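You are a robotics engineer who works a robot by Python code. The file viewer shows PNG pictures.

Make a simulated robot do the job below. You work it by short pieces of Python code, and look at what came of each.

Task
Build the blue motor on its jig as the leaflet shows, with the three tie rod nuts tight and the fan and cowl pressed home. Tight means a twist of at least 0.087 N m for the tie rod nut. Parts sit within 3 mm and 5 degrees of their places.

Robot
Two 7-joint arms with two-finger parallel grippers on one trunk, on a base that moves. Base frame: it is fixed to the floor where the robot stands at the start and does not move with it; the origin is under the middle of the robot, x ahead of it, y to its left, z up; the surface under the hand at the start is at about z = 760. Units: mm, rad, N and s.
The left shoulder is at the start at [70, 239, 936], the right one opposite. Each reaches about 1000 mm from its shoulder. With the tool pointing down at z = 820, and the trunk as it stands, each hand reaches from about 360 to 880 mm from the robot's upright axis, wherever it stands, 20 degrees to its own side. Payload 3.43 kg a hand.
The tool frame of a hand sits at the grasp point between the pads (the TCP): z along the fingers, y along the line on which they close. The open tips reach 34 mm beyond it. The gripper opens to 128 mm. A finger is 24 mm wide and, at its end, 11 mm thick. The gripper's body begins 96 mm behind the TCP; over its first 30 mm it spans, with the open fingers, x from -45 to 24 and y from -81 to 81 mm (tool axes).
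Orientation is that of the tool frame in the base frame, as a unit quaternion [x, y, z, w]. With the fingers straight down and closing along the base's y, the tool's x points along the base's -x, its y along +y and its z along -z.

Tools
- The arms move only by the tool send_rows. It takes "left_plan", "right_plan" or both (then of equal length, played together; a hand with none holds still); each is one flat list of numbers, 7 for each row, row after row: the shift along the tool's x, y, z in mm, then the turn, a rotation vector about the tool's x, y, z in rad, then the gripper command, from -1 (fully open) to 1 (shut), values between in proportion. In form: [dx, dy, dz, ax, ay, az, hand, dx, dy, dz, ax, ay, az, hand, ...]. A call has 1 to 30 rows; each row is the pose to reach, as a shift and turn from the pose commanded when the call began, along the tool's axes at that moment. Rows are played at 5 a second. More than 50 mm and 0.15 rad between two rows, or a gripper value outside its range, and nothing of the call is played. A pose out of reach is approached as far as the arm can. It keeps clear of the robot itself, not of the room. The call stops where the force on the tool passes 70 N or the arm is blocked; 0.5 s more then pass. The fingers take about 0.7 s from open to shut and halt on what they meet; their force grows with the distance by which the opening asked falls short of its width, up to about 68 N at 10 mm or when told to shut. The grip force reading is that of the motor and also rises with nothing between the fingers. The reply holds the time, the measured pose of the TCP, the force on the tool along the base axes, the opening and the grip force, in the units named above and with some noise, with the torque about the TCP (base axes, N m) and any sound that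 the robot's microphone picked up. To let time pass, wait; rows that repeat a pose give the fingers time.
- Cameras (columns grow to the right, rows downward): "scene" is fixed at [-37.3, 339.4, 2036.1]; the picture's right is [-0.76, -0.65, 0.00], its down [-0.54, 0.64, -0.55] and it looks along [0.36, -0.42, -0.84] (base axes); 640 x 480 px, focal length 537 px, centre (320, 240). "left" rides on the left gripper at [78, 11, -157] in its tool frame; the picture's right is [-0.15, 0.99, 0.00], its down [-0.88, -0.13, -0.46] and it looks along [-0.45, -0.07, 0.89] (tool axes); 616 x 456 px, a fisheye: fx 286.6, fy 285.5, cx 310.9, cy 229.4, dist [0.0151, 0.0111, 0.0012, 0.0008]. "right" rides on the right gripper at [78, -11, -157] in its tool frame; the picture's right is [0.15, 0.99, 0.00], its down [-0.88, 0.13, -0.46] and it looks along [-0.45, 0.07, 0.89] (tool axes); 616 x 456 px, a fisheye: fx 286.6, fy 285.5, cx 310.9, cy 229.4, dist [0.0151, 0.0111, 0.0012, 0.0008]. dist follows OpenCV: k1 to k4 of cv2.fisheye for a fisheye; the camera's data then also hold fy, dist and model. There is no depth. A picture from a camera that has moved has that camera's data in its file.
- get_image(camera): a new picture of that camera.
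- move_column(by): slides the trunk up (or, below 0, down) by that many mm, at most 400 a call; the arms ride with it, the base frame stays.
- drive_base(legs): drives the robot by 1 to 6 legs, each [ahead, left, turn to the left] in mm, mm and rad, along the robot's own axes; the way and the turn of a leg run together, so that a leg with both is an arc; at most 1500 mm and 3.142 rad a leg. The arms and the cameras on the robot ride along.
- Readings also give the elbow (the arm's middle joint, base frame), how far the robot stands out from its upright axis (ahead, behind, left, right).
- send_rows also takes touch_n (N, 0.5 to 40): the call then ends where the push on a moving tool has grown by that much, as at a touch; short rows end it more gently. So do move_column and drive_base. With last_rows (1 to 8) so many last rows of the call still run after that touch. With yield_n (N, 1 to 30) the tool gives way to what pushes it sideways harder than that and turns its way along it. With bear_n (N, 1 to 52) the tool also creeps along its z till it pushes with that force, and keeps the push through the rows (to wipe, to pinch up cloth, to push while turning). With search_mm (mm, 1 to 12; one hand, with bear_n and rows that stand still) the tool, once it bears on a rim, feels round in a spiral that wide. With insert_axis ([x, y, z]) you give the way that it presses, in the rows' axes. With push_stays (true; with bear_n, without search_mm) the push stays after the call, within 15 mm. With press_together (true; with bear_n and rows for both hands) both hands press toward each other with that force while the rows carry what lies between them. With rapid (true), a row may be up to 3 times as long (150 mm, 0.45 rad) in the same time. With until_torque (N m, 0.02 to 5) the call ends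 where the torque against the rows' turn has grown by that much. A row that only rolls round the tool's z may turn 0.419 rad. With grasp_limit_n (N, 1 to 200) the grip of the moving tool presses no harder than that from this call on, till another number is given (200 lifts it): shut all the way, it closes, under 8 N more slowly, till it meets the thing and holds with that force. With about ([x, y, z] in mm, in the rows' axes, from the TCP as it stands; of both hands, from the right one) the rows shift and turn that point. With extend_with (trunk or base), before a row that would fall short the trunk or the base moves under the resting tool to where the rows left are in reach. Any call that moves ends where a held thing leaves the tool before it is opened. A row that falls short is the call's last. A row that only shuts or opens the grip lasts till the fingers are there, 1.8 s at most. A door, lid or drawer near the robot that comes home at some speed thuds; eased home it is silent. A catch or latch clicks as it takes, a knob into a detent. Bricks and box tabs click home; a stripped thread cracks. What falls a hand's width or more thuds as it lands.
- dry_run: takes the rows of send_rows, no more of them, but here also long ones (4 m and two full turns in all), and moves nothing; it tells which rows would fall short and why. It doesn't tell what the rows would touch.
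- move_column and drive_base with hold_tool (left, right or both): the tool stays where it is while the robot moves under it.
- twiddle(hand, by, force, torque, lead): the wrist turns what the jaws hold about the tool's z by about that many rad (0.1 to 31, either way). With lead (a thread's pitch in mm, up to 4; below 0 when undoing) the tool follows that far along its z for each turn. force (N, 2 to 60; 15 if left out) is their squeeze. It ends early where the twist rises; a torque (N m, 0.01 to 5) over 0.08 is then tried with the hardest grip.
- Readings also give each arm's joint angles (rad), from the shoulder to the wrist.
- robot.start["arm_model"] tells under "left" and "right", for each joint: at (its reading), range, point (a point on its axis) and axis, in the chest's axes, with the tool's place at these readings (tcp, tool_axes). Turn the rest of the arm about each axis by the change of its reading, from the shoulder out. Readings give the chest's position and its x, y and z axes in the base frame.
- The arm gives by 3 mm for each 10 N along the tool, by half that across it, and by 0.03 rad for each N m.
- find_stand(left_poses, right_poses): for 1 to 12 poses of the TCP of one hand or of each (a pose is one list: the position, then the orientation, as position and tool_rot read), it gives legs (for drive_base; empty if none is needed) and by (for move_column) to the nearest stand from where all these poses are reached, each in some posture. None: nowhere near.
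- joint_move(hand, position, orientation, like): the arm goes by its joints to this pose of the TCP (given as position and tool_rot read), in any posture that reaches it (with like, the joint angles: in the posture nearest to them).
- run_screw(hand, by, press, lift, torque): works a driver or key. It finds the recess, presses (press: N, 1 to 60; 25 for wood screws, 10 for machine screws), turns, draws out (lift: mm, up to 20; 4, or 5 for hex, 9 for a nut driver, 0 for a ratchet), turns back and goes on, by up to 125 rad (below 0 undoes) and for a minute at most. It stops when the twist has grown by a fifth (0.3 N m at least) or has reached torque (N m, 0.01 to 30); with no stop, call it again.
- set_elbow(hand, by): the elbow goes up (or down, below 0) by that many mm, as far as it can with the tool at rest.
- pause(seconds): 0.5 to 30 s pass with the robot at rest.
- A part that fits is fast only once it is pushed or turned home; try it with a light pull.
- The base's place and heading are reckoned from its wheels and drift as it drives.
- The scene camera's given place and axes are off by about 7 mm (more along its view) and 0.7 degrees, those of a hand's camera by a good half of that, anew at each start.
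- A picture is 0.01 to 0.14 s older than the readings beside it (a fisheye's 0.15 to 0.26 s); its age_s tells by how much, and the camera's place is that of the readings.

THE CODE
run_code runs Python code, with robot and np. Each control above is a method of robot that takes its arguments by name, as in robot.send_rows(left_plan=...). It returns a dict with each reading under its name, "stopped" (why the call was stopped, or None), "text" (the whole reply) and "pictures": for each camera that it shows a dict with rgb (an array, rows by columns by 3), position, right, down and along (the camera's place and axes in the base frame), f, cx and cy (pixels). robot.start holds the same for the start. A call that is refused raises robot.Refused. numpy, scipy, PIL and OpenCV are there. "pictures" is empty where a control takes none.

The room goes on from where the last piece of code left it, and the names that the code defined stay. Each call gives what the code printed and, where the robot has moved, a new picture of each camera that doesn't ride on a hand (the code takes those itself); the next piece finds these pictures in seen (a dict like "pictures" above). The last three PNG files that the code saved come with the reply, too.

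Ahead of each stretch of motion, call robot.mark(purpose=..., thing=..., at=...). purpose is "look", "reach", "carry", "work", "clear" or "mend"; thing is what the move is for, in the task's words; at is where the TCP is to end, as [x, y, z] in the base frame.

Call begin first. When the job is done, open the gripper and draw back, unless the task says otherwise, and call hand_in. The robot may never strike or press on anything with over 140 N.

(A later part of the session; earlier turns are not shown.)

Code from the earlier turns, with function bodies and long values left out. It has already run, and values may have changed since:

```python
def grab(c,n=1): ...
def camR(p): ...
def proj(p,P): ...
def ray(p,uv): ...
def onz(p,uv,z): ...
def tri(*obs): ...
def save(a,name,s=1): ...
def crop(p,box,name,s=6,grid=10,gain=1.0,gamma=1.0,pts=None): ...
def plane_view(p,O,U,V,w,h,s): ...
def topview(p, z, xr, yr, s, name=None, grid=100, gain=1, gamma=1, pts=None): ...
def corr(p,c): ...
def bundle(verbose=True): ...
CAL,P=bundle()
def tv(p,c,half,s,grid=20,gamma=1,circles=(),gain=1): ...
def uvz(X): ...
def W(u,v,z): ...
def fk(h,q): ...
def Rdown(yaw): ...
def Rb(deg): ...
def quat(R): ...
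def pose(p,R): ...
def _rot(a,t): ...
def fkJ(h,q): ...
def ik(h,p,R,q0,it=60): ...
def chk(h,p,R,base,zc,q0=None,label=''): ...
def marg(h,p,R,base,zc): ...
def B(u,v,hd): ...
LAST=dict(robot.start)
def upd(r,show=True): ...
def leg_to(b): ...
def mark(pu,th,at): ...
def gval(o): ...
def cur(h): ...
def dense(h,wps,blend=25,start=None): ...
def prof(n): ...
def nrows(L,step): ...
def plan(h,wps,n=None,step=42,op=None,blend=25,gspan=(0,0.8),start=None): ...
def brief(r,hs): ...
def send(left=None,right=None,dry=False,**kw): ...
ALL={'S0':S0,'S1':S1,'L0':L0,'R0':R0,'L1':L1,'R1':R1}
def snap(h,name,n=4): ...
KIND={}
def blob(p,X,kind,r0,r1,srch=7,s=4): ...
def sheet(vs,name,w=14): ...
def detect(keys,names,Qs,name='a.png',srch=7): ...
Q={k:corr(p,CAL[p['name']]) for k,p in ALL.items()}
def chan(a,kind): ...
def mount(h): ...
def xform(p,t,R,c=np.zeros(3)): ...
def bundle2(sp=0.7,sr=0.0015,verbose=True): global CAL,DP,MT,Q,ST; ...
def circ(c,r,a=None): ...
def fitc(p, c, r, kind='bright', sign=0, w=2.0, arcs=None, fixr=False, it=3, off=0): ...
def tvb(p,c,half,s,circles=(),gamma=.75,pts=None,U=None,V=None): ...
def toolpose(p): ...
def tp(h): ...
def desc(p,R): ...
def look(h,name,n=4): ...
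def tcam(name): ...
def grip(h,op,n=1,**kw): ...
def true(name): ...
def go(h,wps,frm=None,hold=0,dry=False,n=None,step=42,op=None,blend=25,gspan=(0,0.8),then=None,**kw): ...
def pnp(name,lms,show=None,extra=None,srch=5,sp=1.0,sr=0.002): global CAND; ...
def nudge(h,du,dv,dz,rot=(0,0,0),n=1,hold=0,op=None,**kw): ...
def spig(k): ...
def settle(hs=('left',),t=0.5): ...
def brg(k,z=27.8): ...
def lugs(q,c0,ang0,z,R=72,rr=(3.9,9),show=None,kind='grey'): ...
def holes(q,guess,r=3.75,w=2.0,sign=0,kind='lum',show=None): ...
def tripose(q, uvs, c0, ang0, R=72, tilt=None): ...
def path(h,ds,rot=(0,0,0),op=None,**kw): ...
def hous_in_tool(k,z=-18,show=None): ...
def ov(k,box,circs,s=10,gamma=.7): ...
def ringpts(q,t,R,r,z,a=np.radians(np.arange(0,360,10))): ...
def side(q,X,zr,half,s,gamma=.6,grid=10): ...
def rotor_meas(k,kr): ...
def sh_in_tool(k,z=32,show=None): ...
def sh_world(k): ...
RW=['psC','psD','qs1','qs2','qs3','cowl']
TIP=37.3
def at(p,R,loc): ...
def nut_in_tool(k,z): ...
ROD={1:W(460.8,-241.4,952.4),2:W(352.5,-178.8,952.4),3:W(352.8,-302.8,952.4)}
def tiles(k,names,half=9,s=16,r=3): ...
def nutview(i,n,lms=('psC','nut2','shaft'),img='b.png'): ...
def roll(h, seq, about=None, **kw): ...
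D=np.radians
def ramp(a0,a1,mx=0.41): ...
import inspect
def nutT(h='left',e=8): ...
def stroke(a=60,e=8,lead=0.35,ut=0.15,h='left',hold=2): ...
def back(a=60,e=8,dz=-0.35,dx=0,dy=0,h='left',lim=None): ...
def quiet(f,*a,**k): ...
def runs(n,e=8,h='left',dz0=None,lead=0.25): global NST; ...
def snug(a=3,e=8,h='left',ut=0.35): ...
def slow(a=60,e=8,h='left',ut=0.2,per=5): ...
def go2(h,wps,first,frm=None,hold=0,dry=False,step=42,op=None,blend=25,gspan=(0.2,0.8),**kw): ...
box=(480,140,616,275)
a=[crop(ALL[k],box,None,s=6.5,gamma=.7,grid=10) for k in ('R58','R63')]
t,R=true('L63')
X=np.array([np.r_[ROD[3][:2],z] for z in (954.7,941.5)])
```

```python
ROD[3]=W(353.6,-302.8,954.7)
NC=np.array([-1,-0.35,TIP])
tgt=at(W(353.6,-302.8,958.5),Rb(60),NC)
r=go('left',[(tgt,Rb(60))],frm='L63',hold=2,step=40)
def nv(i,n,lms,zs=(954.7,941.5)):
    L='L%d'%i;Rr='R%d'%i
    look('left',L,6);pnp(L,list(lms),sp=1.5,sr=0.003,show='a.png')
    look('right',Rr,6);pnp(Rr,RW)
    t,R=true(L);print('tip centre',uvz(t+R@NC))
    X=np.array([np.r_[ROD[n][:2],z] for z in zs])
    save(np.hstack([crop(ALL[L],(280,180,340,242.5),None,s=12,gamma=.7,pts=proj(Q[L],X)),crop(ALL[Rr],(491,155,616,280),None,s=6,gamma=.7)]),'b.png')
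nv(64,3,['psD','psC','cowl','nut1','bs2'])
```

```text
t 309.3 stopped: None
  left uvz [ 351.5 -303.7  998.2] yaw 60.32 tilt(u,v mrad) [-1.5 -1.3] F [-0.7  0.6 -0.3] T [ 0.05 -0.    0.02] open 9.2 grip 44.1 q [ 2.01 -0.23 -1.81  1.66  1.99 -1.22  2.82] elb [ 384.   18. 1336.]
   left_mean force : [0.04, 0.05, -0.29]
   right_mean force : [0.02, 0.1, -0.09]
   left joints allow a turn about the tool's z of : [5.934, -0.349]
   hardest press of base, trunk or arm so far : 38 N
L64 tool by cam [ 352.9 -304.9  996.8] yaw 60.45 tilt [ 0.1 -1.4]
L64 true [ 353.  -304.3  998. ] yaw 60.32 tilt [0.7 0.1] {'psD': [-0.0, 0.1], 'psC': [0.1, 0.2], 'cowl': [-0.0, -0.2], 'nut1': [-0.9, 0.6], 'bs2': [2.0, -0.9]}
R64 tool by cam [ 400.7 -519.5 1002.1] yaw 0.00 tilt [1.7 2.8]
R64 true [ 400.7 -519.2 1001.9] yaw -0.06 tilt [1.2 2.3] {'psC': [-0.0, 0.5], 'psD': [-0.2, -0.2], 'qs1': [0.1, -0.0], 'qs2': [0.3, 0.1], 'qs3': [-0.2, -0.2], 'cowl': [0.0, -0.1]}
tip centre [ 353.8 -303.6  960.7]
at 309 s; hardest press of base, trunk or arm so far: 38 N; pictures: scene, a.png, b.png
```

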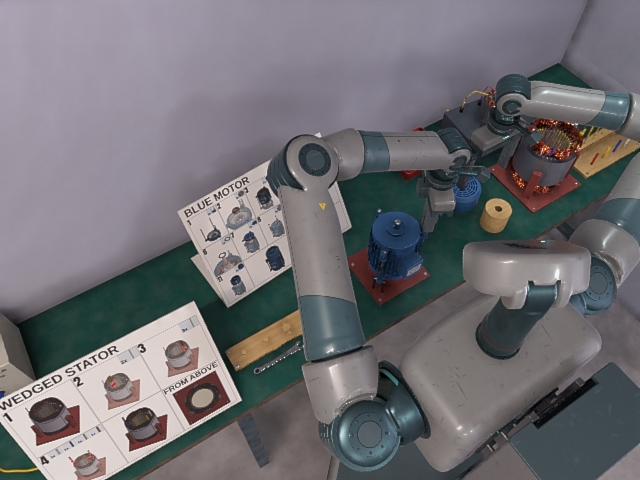

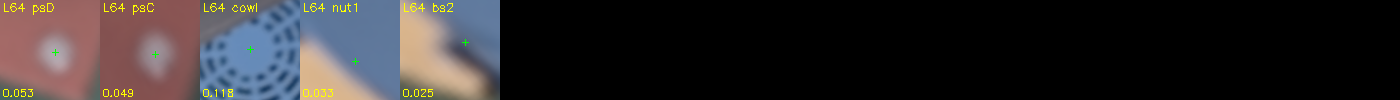

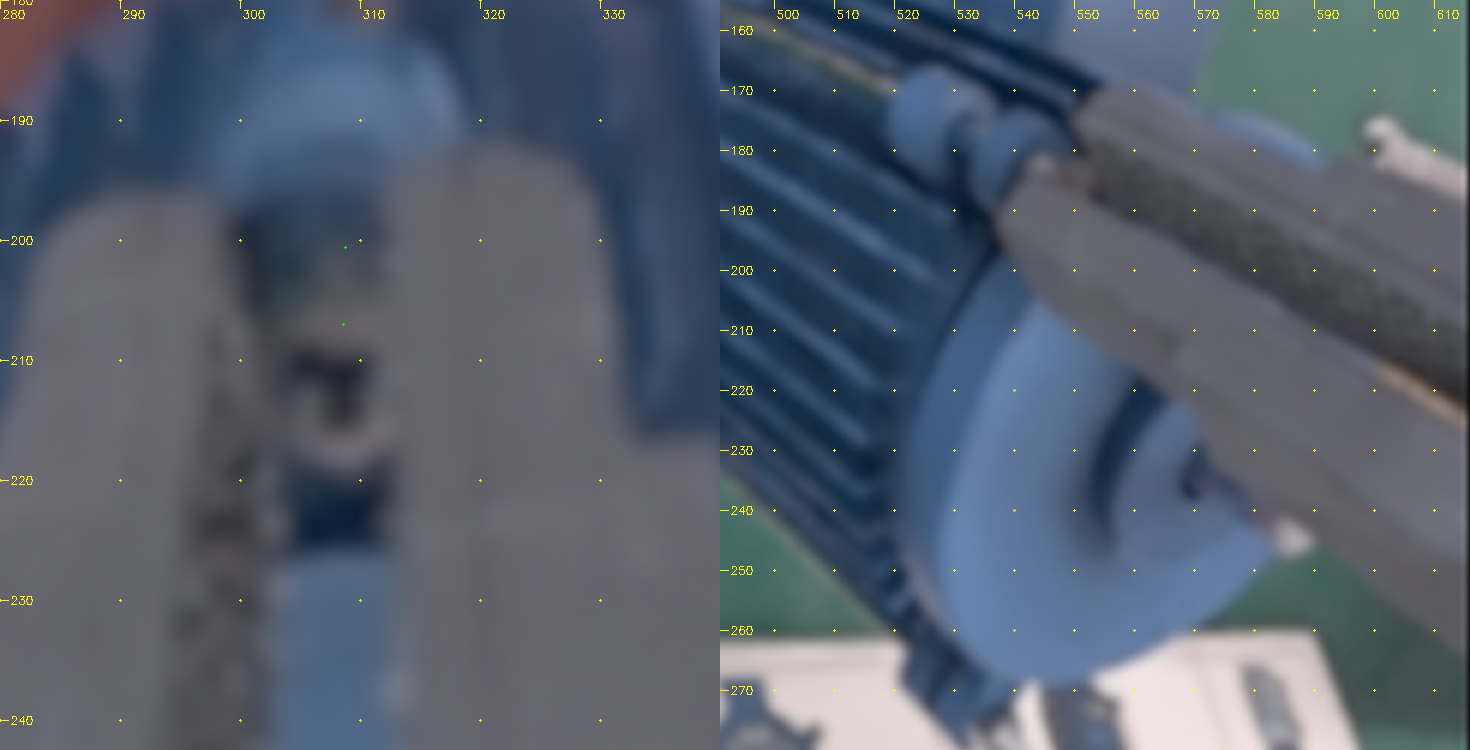

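```python
pnp('L64',['psD','psC','cowl'],sp=1.5,sr=0.003)
t,R=true('L64'); nl=onz(tcam('L64'),(307.8,212.2),33.3)[0]; c=uvz(t+R@nl); print(nl,c)
du,dv=353.6-c[0],-302.8-c[1]; print(du,dv)
r=path('left',[(du,dv,-1.5),(du,dv,-3),(du,dv,-5),(du,dv,-7),(du,dv,-9),(du,dv,-10.5),(du,dv,-11.5),(du,dv,-11.5),(du,dv,-11.5)],touch_n=3)
nv(65,3,['psD','psC','cowl'])
```

```text
L64 true [ 353.  -304.3  997.9] yaw 60.32 tilt [ 0.7 -0. ] {'psD': [-0.0, 0.0], 'psC': [0.1, 0.2], 'cowl': [-0.0, -0.2]}
[-1.449 -0.177 33.3  ] [ 353.9 -303.1  964.6]
-0.2999999999999545 0.30000000000001137
t 310.8 stopped: stopped in row 5 (left hand): the force on the tool changed by as much as was asked; the commanded pose now lies on the row's line, as far along as the tool got
  left uvz [ 351.3 -303.7  992.6] yaw 60.32 tilt(u,v mrad) [0. 0.] F [ 1.3  0.9 -0.3] T [-0.   -0.03 -0.05] open 9.2 grip 44.4 q [ 2.   -0.24 -1.81  1.66  1.98 -1.22  2.83] elb [ 380.   20. 1336.]
   left joints allow a turn about the tool's z of : [5.934, -0.349]
   hardest press of base, trunk or arm so far : 38 N
   stopped in row 5 (left hand) : the force on the tool changed by as much as was asked; the commanded pose now lies on the row's line, as far along as the tool got
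L65 tool by cam [ 352.4 -303.9  992.5] yaw 60.42 tilt [0.2 0.1]
L65 true [ 352.1 -303.9  992.7] yaw 60.32 tilt [0.  0.9] {'psD': [-0.1, -0.0], 'psC': [0.1, 0.2], 'cowl': [0.0, -0.2]}
R65 tool by cam [ 400.8 -519.3 1002.1] yaw 0.01 tilt [1.6 2.6]
R65 true [ 401.  -519.2 1001.7] yaw -0.04 tilt [1.3 2.1] {'psC': [-0.0, 0.6], 'psD': [-0.2, -0.1], 'qs1': [0.1, 0.0], 'qs2': [0.3, 0.1], 'qs3': [-0.2, -0.1], 'cowl': [0.0, -0.3]}
tip centre [ 352.9 -303.2  955.4]
at 311 s; hardest press of base, trunk or arm so far: 38 N; pictures: scene, a.png, b.png
```

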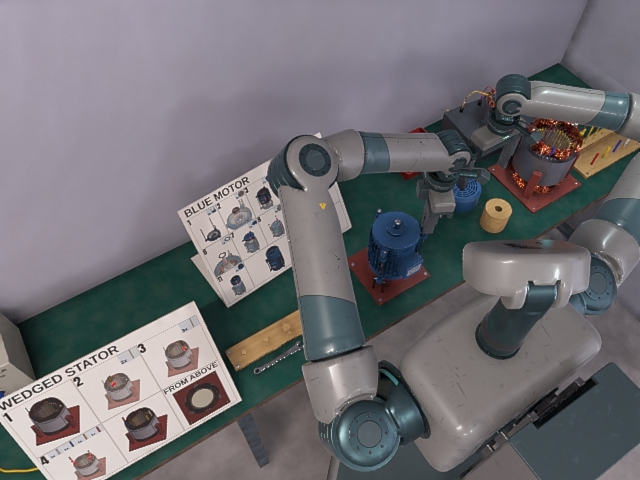

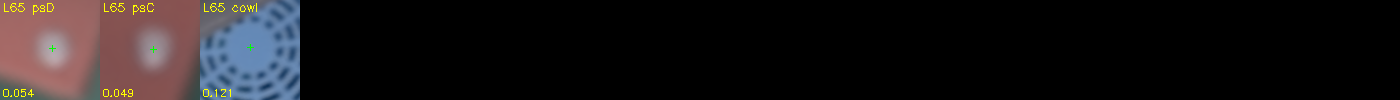

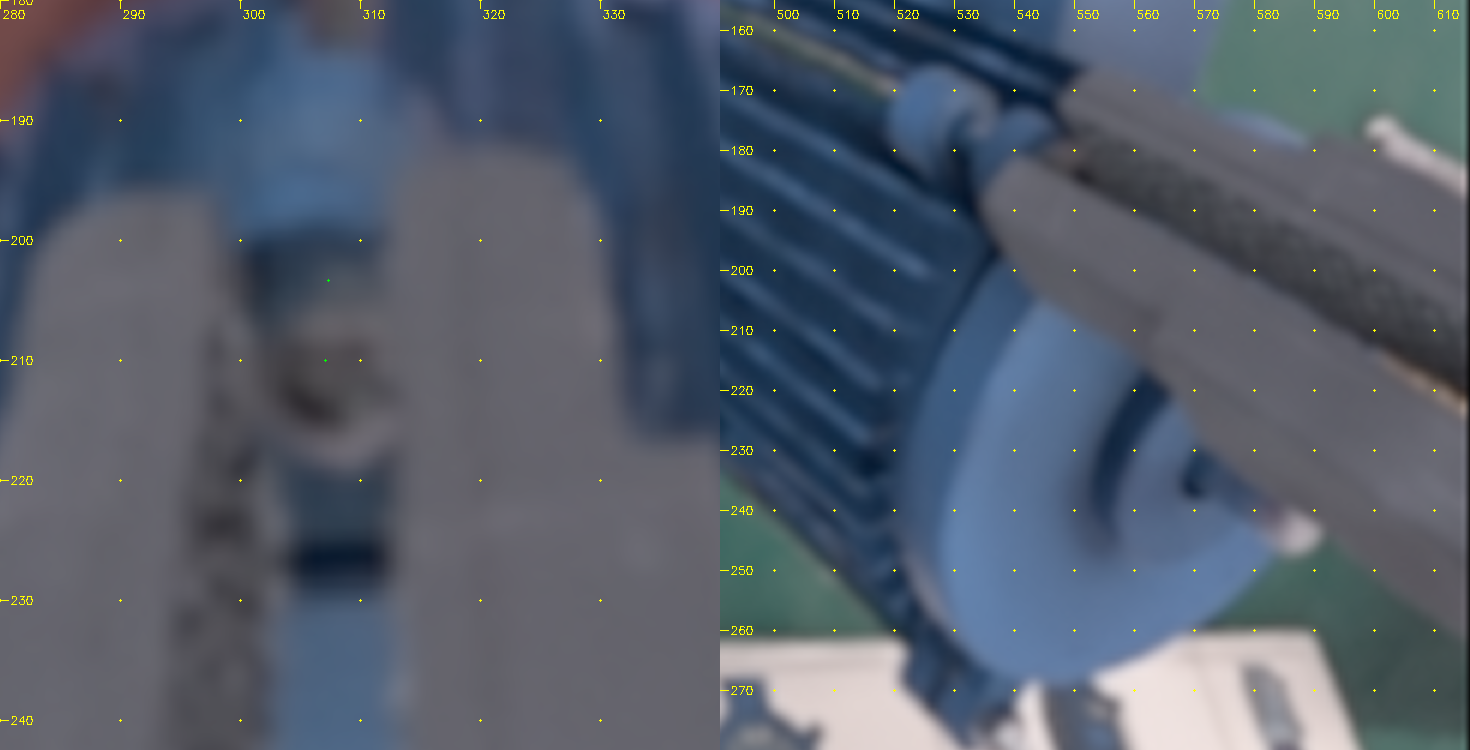

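```python
du,dv=0.35,0.5
r=path('left',[(du,dv,-0.3),(du,dv,-1.5),(du,dv,-3),(du,dv,-4.5),(du,dv,-5.5),(du,dv,-5.5),(du,dv,-5.5)],touch_n=5)
nv(66,3,['psD','psC','cowl'])
```

```text
t 312.3 stopped: None
  left uvz [ 351.  -303.7  989.5] yaw 60.32 tilt(u,v mrad) [-1.5 -1.3] F [-0.3 -0.2  2.1] T [-0.04  0.01  0.  ] open 9.2 grip 44.6 q [ 2.   -0.24 -1.81  1.66  1.98 -1.21  2.82] elb [ 382.   24. 1334.]
   left_mean force : [-0.06, 0.17, 1.54]
   right_mean force : [0.2, 0.0, -0.25]
   left joints allow a turn about the tool's z of : [5.934, -0.349]
   hardest press of base, trunk or arm so far : 38 N
L66 tool by cam [ 352.  -303.2  989.3] yaw 60.46 tilt [-1.4  0. ]
L66 true [ 352.3 -304.1  990.1] yaw 60.33 tilt [-0.4 -0.1] {'psD': [-0.2, -0.1], 'psC': [0.1, 0.4], 'cowl': [0.0, -0.3]}
R66 tool by cam [ 400.5 -519.4 1002.1] yaw -0.00 tilt [1.8 2.7]
R66 true [ 400.7 -519.3 1001.7] yaw -0.07 tilt [1.4 2.3] {'psC': [-0.1, 0.5], 'psD': [-0.2, -0.2], 'qs1': [0.0, -0.0], 'qs2': [0.3, 0.1], 'qs3': [-0.1, -0.2], 'cowl': [0.0, -0.1]}
tip centre [ 353.1 -303.4  952.8]
at 312 s; hardest press of base, trunk or arm so far: 38 N; pictures: scene, a.png, b.png
```

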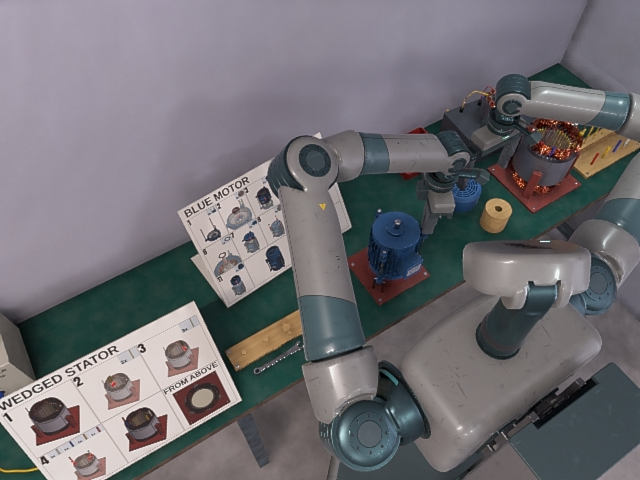

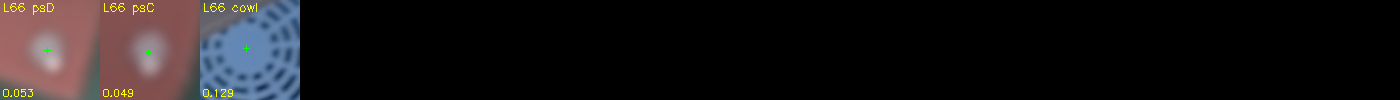

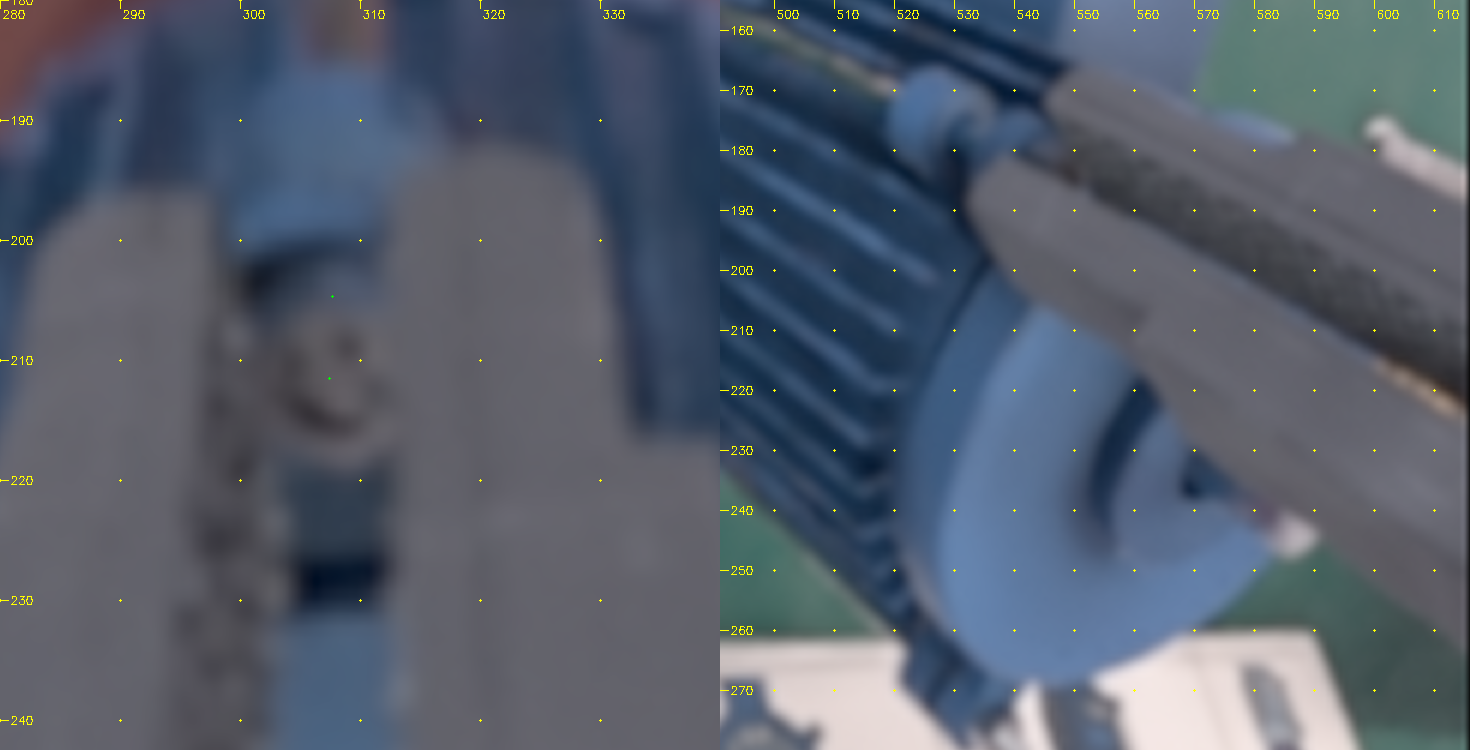

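```python
r=path('left',[(0,0,-1.2),(0,0,-2.2),(0,0,-2.2),(0,0,-2.2)])
ROD[1]=W(460.8,-241.4,954.7)
p0,R0_=tp('left')
NI=np.array([7,-0.35,TIP])
tgt=at(W(460.8,-241.4,957),Rb(-27),NI)
wps=[(p0+[0,0,24],R0_),(W(425,-298,1016),Rb(15)),(tgt+[0,0,14],Rb(-27)),(tgt,Rb(-27))]
mark('mend','tie rod nut 1, to back it off',tgt-[0,0,14])
r=go2('left',wps,15.5,hold=2,step=48,blend=10)
nv(67,1,['bs1','bs2','nut1','cowl','wr','qs1'])
save(ALL['L67']['rgb'],'c.png',2)
```

```text
t 313.2 stopped: None
  left uvz [ 351.5 -304.3  988.8] yaw 60.32 tilt(u,v mrad) [-1.8 -4.1] F [ 2.5 -0.5  5.5] T [0.03 0.02 0.04] open 9.2 grip 43.9 q [ 2.   -0.24 -1.82  1.66  1.97 -1.21  2.83] elb [ 382.   20. 1333.]
   left_mean force : [0.2, 0.33, 6.98]
   right_mean force : [-0.22, -0.2, 0.35]
   left joints allow a turn about the tool's z of : [5.934, -0.175]
   hardest press of base, trunk or arm so far : 38 N
17 rows
t 318.0 stopped: None
  left uvz [ 465.9 -244.3  990. ] yaw -26.80 tilt(u,v mrad) [-3.7  4.3] F [-0.8 -0.4  0.3] T [ 0.   -0.01  0.04] open 16.0 grip 0.1 q [ 1.8  -0.06 -1.7   1.51  1.81 -1.44  1.07] elb [ 419.   89. 1264.]
   left_mean force : [0.27, 0.27, -0.46]
   right_mean force : [-0.3, -0.19, 0.14]
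   left joints allow a turn about the tool's z of : [4.014, -2.269]
   hardest press of base, trunk or arm so far : 38 N
L67 tool by cam [ 465.6 -243.   991.8] yaw -26.75 tilt [-4.1  2.6]
L67 true [ 466.8 -244.2  991. ] yaw -26.79 tilt [-2.4  2. ] {'bs1': [0.0, 0.0], 'bs2': [-0.1, 0.0], 'nut1': [0.0, 0.1], 'cowl': [-0.0, -0.0], 'qs1': [0.0, -0.0]}
R67 tool by cam [ 400.6 -519.5 1002. ] yaw -0.01 tilt [1.9 2.8]
R67 true [ 400.7 -519.6 1001.7] yaw -0.09 tilt [1.  2.7] {'psC': [0.0, 0.8], 'psD': [-0.2, -0.1], 'qs1': [0.1, 0.1], 'qs2': [0.2, -0.8], 'qs3': [-0.2, -0.0], 'cowl': [0.0, -0.0]}
tip centre [ 467.4 -244.9  953.7]
at 318 s; hardest press of base, trunk or arm so far: 38 N; pictures: scene, a.png, b.png, c.png
```

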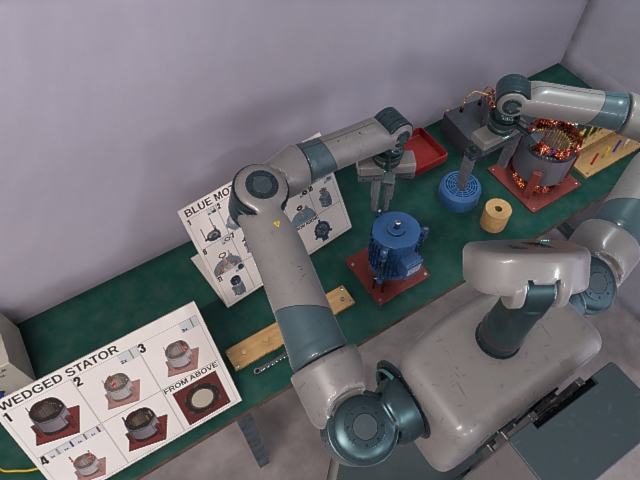

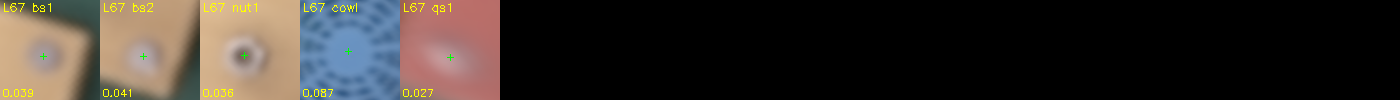

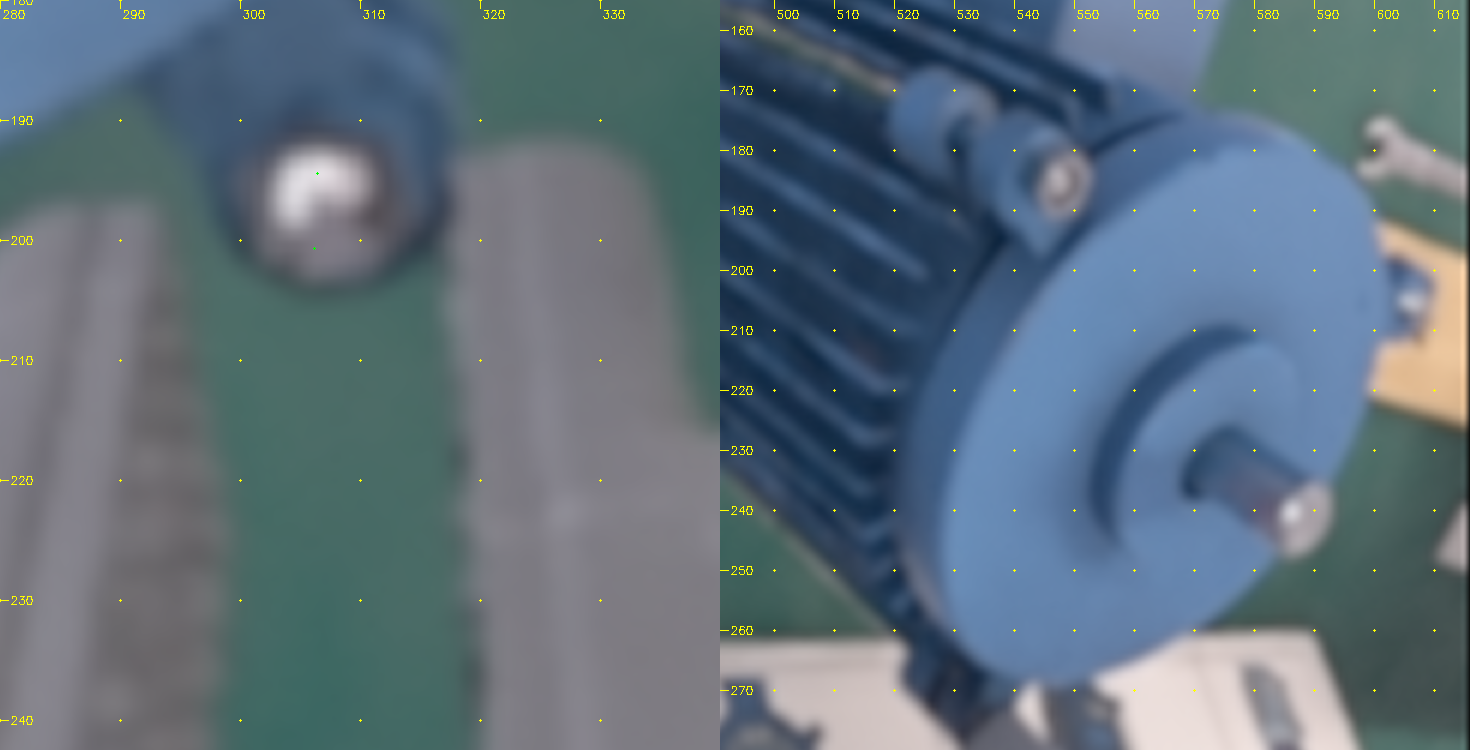

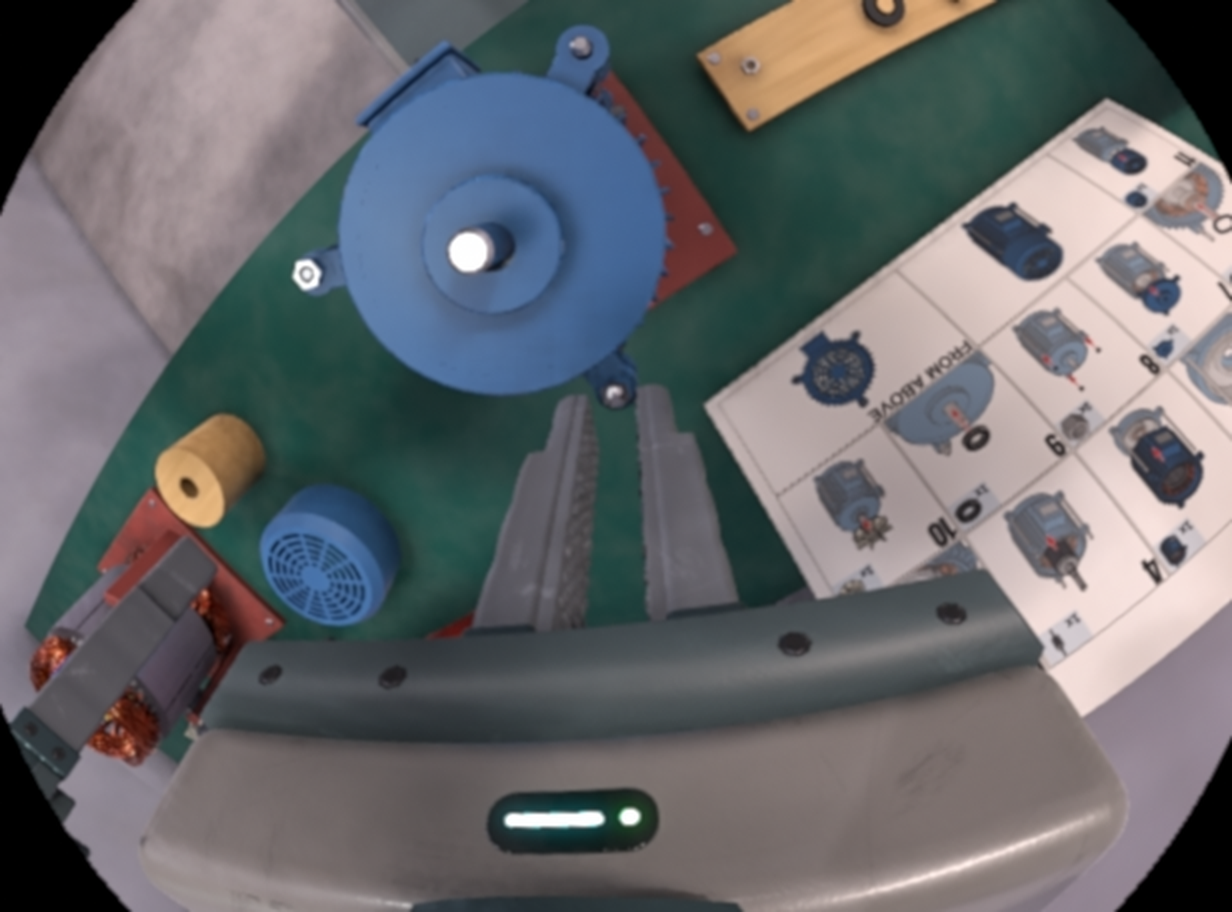

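```python
def edge(k):
    im=ALL[k]['rgb'].astype(float); c=im[...,0]-im[...,2]; out=[]
    for y in range(213,220):
        v=c[y,590:606]; lo,hi=v[:3].mean(),v[-3:].mean(); out.append(589.5+((hi-v)/(hi-lo)).sum())
    return np.mean(out)
print({k:round(edge(k),2) for k in ('R48','R55','R58','R67')})
nl=onz(tcam('L67'),(307.5,200.2),991-954.7)[0]; print(nl)
dx,dy=nl[0]-7,nl[1]+0.35
r=roll('left',[(0,3,15.5,dx,dy),(0,7,15.5,dx,dy),(0,10.3,15.5,dx,dy),(0,10.3,15.5,dx,dy),(0,10.3,0,dx,dy)],grasp_limit_n=25)
def stroke(a=60,e=8,lead=0.2,ut=0.15,h='left',hold=2):
    n=int(np.ceil(abs(a)/21)); seq=[(D(a)*(i+1)/n,lead*(i+1)/n,None) for i in range(n)]; seq+=[seq[-1]]*hold
    r=roll(h,seq,about=[-e,0,0],rapid=True,**({} if ut is None else dict(until_torque=ut))); T,F=nutT(h,e); print('   twist %.3f'%T,'F tool',F.round(1)); return r
def cyc(n=1,sg=1,e=8,lead=0.2,dz=0.0,h='left',k=0.08):
    T,F=nutT(h,e); dx,dy=k*F[0],k*F[1]; seq=[]; z=0
    for c in range(n):
        o=(0,0) if c==0 else (dx,dy)
        seq.append((0,z,15.5)+o); z1=z+dz-sg*lead
        seq+=[(-sg*D(20*j),z+(z1-z)*j/3,15.5,dx,dy) for j in (1,2,3,3)]
        seq.append((-sg*D(60),z1,0,dx,dy)); z=z+dz
        seq+=[(-sg*D(60-20*j),z1+(z-z1)*j/3,0,dx,dy) for j in (1,2,3,3)]
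    if len(seq)<30: seq.append(seq[-1])
    r=quiet(roll,h,seq,about=[-e,0,0],rapid=True); T,F=nutT(h,e)
    print('t',r['time_s'],desc(*cur(h)),'open',LAST[h+'_opening'],LAST[h+'_grip_force'],F.round(1),'twist %.3f'%T,'elb',round(LAST[h+'_elbow'][2]),r['stopped'],[k for k in r if k not in robot.start and 'mean' not in k and 'allow' not in k and 'hardest' not in k])
    return r,T,F
if 8.3<LAST['left_opening']<10.6:
    r=stroke(-60,e=-8,lead=-0.2,ut=None); quiet(look,'right','Rt',4); print('edge',edge('Rt'))
```

```text
{'R48': np.float64(595.85), 'R55': np.float64(595.74), 'R58': np.float64(596.14), 'R67': np.float64(600.11)}
[ 6.668  0.766 36.3  ]
t 319.9 stopped: None
  left uvz [ 467.5 -243.5  981. ] yaw -27.16 tilt(u,v mrad) [-4.   0.3] F [-2.3 -0.3  1.1] T [ 0.05 -0.02  0.13] open 9.6 grip 27.0 q [ 1.78 -0.06 -1.71  1.52  1.79 -1.43  1.07] elb [ 422.   90. 1259.]
   left_mean force : [-0.59, -0.49, -0.04]
   right_mean force : [0.23, 0.21, -0.11]
   left joints allow a turn about the tool's z of : [4.014, -2.269]
   hardest press of base, trunk or arm so far : 38 N
t 321.2 stopped: None
  left uvz [ 467.4 -236.   979.4] yaw 32.94 tilt(u,v mrad) [-0.1 -4.5] F [-1.3 -2.8 -2.3] T [-0.04 -0.08 -0.01] open 9.3 grip 25.2 q [ 1.86 -0.05 -1.8   1.54  1.87 -1.34  2.1 ] elb [ 416.   95. 1286.]
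   left_mean force : [-1.66, -1.74, -2.04]
   right_mean force : [0.01, 0.1, -0.56]
   left joints allow a turn about the tool's z of : [5.061, -1.222]
   hardest press of base, trunk or arm so far : 38 N
   twist -0.020 F tool [ 2.  -1.2  2. ]
edge 599.0161072196596
at 321 s; hardest press of base, trunk or arm so far: 38 N; pictures: scene
```

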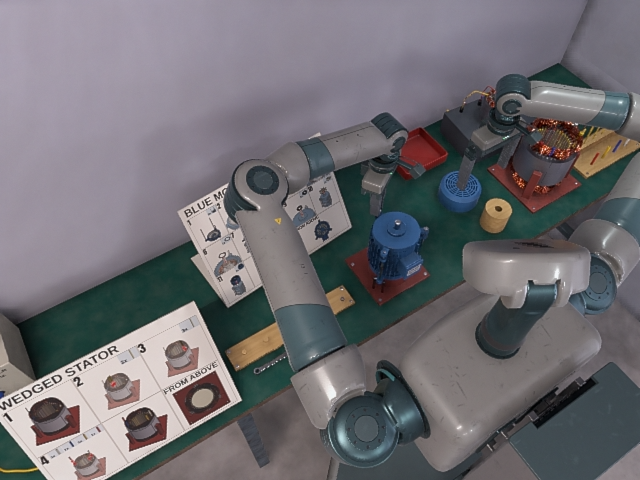

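```python
UND=1
for i in range(5):
    r,T,F=cyc(1,-1,e=-8); UND+=1
    quiet(look,'right','Rt',4); ed=edge('Rt'); print(UND,'edge',round(ed,2))
    if ed<596.25 or r['stopped'] or np.linalg.norm(F)>10 or not 8.3<LAST['left_opening']<10.6: break
look('right','R68',6)
box=(480,140,616,275)
save(np.hstack([crop(ALL[k],box,None,s=6.5,gamma=.7,grid=10) for k in ('R58','R68')]),'a.png')
```

```text
t 324.1 [ 467.4 -234.9  982.5] yaw 32.83 tilt [-4.6 -4.4] open 8.9 38.3 [ 1.2 -1.4 -0.5] twist -0.011 elb 1285 None []
2 edge 598.9
t 327.3 [ 467.3 -234.9  982.8] yaw 33.52 tilt [-4.5  0.1] open 8.9 39.6 [-0.5 -0.2 -2.5] twist -0.001 elb 1284 None []
3 edge 598.12
t 330.2 [ 467.4 -234.9  982.3] yaw 32.94 tilt [-3.7 -6.2] open 9.2 24.5 [ 0.9 -1.9 -0.7] twist -0.005 elb 1281 None []
4 edge 597.6
t 333.1 [ 467.4 -234.8  982.2] yaw 33.41 tilt [-4.5 -4.4] open 9.3 39.8 [-0.  -0.6 -3. ] twist -0.005 elb 1280 None []
5 edge 596.77
t 336.4 [ 467.1 -235.   982.3] yaw 33.07 tilt [-5.4 -2.6] open 9.4 33.2 [ 1.  -1.4 -0.2] twist 0.009 elb 1282 None []
6 edge 596.4
R68 tool by cam [ 400.9 -519.5 1001.9] yaw -0.02 tilt [1.6 3. ]
at 336 s; hardest press of base, trunk or arm so far: 38 N; pictures: scene, a.png
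```

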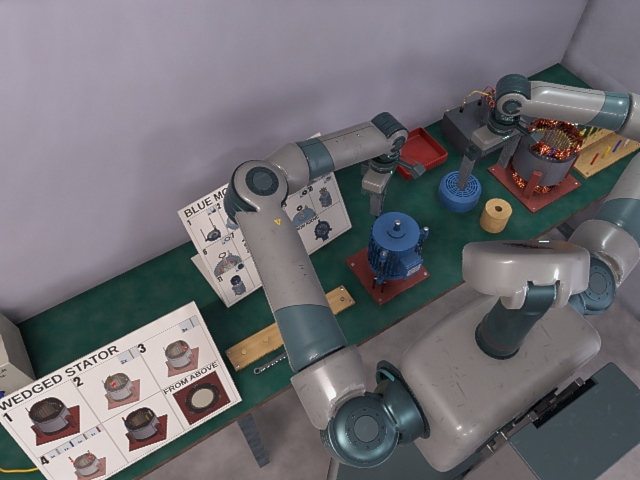

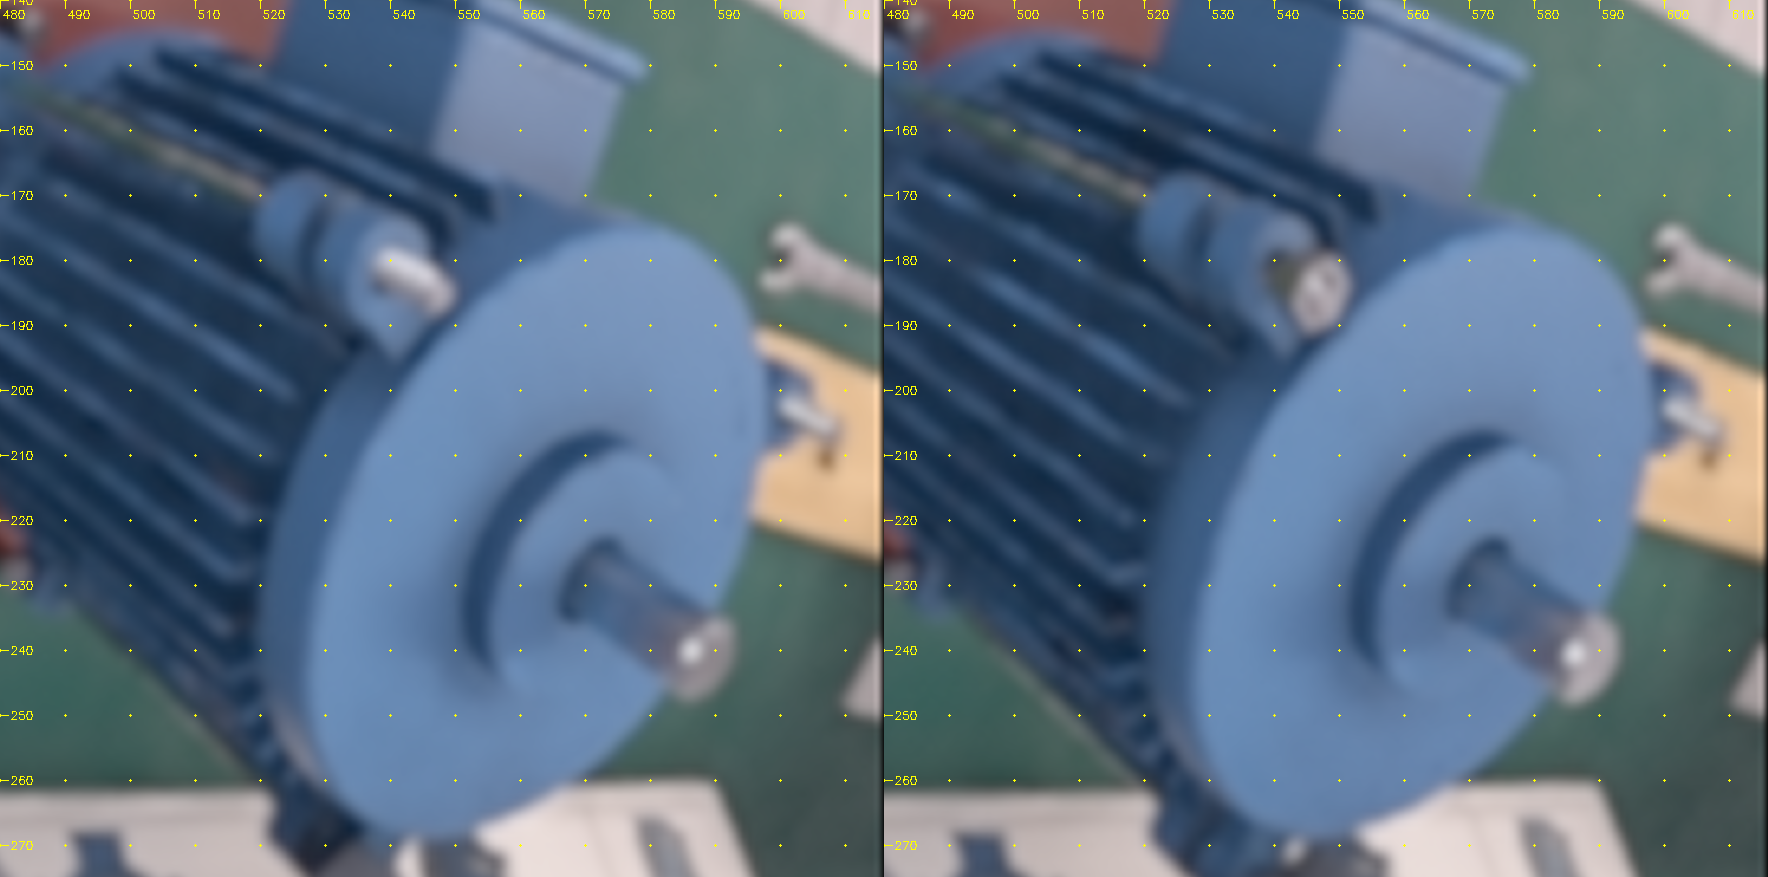

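```python
r,T,F=cyc(1,-1,e=-8); UND+=1
quiet(look,'right','R69',6); print(UND,'edge',round(edge('R69'),2))
base=LAST['robot x, y, heading']; zc=LAST['chest position'][2]; q0=np.array(LAST['left_joint angles'])
for p,yaw in [(W(440,-150,1008),10),(W(385,-75,935),-45),(W(377.5,-82,804),-60)]:
    q0=chk('left',p,Rb(yaw),base,zc,q0,'')
```

```text
t 339.5 [ 467.3 -234.9  982.6] yaw 32.94 tilt [-6.3 -0.8] open 9.3 40.6 [ 0.2  1.6 -0.9] twist -0.017 elb 1280 None []
7 edge 596.1
 left err 0.0 margin 0.55 j2 [ 1.87  0.15 -1.74  1.8   1.84 -1.4   1.77] elbow [ 416.  184. 1294.]
 left err 0.0 margin 0.40 j4 [ 1.75  0.32 -1.77  2.12  1.65 -1.36  0.98] elbow [ 416.  255. 1238.]
 left err 0.0 margin 0.45 j4 [ 1.54  0.27 -1.93  2.06  1.37 -1.26  0.78] elbow [ 426.  234. 1149.]
at 339 s; hardest press of base, trunk or arm so far: 38 N; pictures: scene
```

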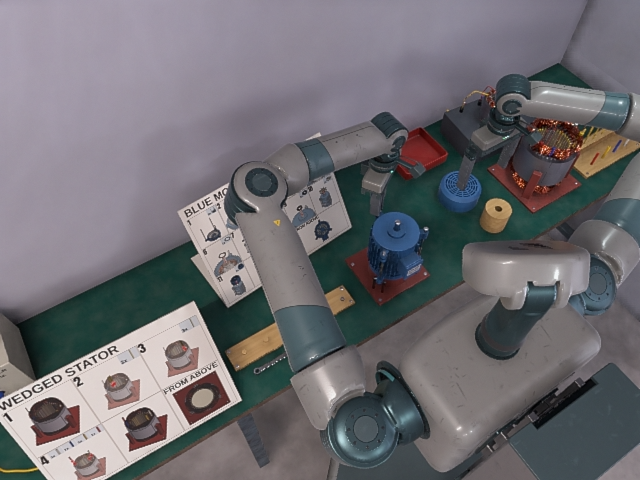

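```python
p0,R0_=tp('left'); n1=uvz(P['nut1'])
tgt=at(W(n1[0],n1[1],782),Rb(-60),NC)
wps=[(p0+[0,0,24],R0_),(W(440,-150,1008),Rb(-5)),(W(384,-74,945),Rb(-50)),(W(378,-78,880),Rb(-60)),(tgt,Rb(-60))]
mark('reach','tie rod nut',tgt-[0,0,15])
r=go2('left',wps,15.5,op=19,hold=2,step=48,blend=12)
look('left','L70',6); pnp('L70',['nut1','bs1','bs2','psB'],show='a.png',sp=1.5,sr=0.003)
t,R=true('L70'); print('tip',uvz(t+R@NC))
save(ALL['L70']['rgb'],'b.png',2)
```

```text
19 rows
t 343.6 stopped: None
  left uvz [377.3 -80.2 819.1] yaw -59.54 tilt(u,v mrad) [3.3 3. ] F [ 0.  -0.4 -1.1] T [0.03 0.03 0.01] open 18.9 grip 0.0 q [ 1.56  0.28 -1.9   2.09  1.38 -1.29  0.8 ] elb [ 425.  241. 1154.]
   left_mean force : [0.1, -0.32, -0.66]
   right_mean force : [-0.09, 0.16, 0.11]
   left joints allow a turn about the tool's z of : [3.84, -2.269]
   hardest press of base, trunk or arm so far : 38 N
L70 tool by cam [377.4 -78.6 817.8] yaw -59.47 tilt [4.  2.1]
L70 true [376.9 -79.4 822.3] yaw -59.56 tilt [ 4.6 -0.6] {'nut1': [-0.2, -0.3], 'bs1': [4.9, 0.6], 'psB': [-0.3, -0.0]}
tip [377.3 -80.5 785. ]
at 344 s; hardest press of base, trunk or arm so far: 38 N; pictures: scene, a.png, b.png
```

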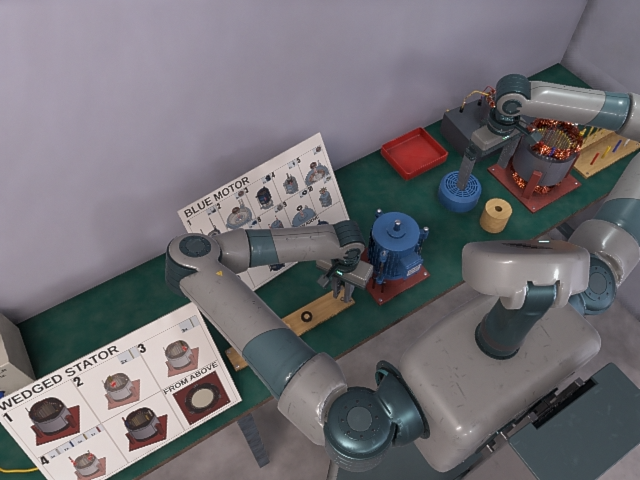

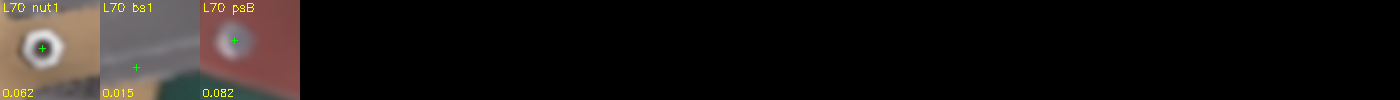

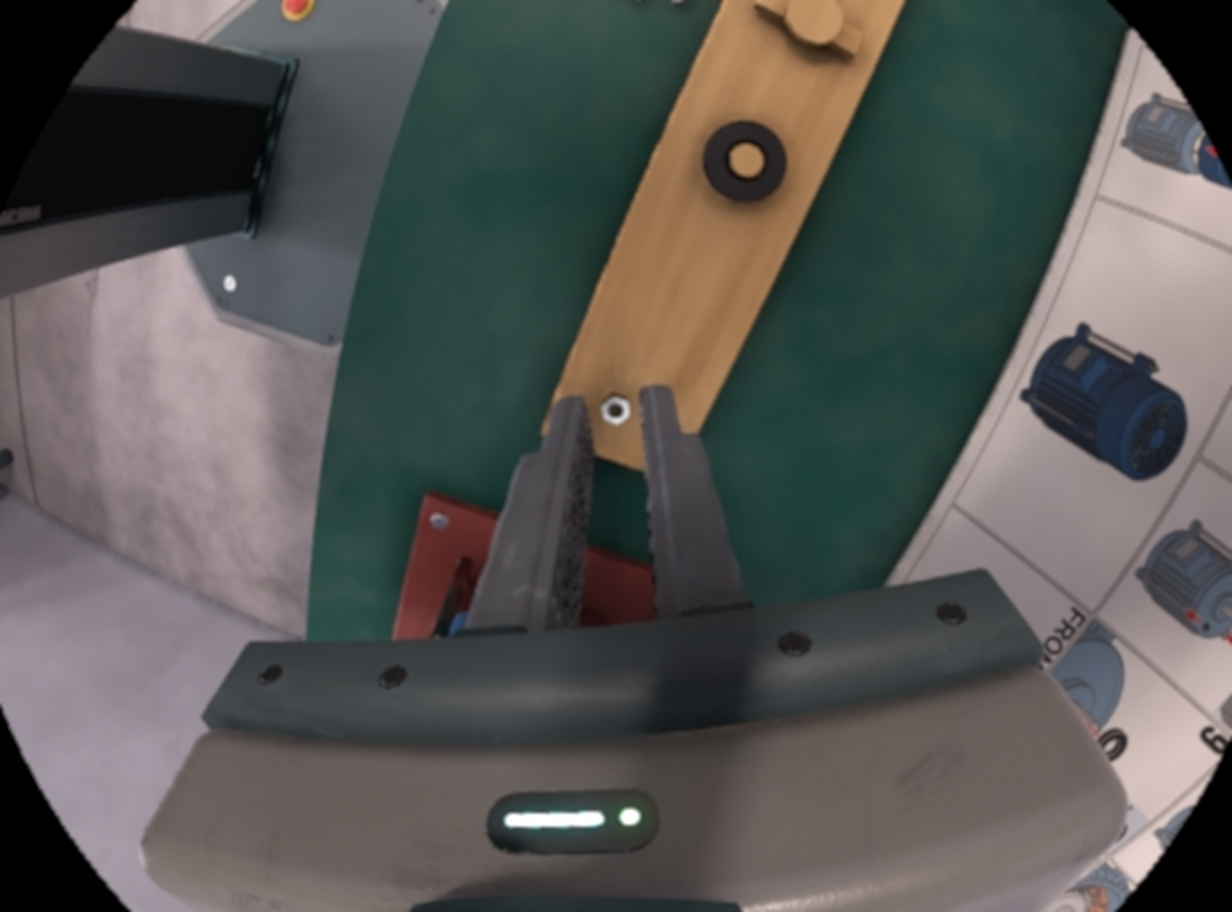

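```python
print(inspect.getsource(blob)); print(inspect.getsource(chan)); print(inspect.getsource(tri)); print(KIND)
obs=[]
for k in ('L61','L62','L54','L63','L67','L3','L4'):
    try:
        c,r,e,E=fitc(Q[k],W(383.4,28,772),14.5,'lum',1,w=3); c2,r2,e2,E=fitc(Q[k],np.r_[c[:2],773],6,'lum',-1,w=2.5)
        print(k,'outer',uvz(c),round(r,2),round(e,2),'peg',uvz(c2),round(r2,2),round(e2,2),'cam',uvz(Q[k]['position']).round(0))
        if k in('L61','L62','L54','L63','L3'): obs.append((Q[k],proj(Q[k],c2[None])[0]))
    except Exception as ex: print(k,ex)
X=tri(obs); print(X)
save(np.hstack([tvb(Q[k],W(383.4,28,772),22,9,(14.5,),gamma=.55) for k in ('L61','L54','L63','L3')]),'a.png')
```

```text
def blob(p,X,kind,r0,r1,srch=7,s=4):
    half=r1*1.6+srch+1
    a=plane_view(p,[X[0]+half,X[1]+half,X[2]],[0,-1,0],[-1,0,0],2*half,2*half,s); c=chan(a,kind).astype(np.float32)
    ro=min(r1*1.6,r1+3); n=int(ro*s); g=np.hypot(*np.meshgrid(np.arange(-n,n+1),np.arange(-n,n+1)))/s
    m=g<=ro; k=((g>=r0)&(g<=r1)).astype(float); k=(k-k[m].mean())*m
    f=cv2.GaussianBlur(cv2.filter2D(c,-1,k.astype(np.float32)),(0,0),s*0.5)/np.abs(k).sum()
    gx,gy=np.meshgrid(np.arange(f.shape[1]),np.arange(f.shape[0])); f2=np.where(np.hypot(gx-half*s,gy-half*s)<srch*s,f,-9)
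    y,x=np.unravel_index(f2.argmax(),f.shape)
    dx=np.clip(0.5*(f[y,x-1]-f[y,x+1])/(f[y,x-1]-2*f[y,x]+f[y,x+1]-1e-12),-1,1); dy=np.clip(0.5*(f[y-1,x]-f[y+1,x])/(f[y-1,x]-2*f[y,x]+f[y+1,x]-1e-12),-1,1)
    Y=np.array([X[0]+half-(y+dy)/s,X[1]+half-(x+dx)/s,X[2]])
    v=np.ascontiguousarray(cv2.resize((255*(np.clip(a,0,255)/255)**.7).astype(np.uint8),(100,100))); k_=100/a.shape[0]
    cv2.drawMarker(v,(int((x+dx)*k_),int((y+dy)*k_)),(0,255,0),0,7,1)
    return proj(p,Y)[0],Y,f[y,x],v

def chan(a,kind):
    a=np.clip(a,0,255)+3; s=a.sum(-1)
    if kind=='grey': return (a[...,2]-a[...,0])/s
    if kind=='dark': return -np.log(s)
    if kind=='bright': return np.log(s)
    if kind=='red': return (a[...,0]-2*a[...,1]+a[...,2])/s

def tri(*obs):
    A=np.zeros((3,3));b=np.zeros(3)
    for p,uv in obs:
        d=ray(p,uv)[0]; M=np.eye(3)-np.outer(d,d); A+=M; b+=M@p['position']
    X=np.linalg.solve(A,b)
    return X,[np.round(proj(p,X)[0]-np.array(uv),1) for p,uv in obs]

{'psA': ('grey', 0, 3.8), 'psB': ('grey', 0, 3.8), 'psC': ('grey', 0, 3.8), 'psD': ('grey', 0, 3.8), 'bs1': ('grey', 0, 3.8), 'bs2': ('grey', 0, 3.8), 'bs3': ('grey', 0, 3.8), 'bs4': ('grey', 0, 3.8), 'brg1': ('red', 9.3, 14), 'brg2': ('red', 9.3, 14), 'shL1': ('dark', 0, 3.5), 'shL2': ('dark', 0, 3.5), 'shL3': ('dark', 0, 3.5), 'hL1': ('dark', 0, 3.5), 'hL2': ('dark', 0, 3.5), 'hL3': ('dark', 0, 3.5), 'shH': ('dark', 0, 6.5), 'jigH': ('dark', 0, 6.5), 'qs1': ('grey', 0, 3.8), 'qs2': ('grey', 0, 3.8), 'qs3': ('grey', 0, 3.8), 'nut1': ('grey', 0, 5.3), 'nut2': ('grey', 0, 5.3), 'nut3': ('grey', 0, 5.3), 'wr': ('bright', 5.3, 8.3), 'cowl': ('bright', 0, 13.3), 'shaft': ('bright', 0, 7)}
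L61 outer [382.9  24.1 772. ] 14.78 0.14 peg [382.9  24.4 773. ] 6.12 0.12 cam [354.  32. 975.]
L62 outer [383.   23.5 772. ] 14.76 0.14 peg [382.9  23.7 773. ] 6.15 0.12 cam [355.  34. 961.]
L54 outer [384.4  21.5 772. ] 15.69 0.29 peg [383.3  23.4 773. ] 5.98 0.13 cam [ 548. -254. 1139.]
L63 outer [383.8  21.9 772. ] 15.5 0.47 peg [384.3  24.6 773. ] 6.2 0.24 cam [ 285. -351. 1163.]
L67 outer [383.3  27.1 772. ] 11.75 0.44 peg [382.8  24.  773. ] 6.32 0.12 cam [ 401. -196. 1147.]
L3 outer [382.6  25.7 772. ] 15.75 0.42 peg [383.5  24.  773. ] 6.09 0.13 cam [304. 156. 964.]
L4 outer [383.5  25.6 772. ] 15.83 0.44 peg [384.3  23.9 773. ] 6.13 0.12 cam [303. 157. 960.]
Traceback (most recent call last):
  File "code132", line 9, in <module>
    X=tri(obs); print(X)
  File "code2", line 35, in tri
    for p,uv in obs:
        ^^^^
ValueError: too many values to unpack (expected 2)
at 344 s; hardest press of base, trunk or arm so far: 38 N; pictures: none, as the robot has not moved
```

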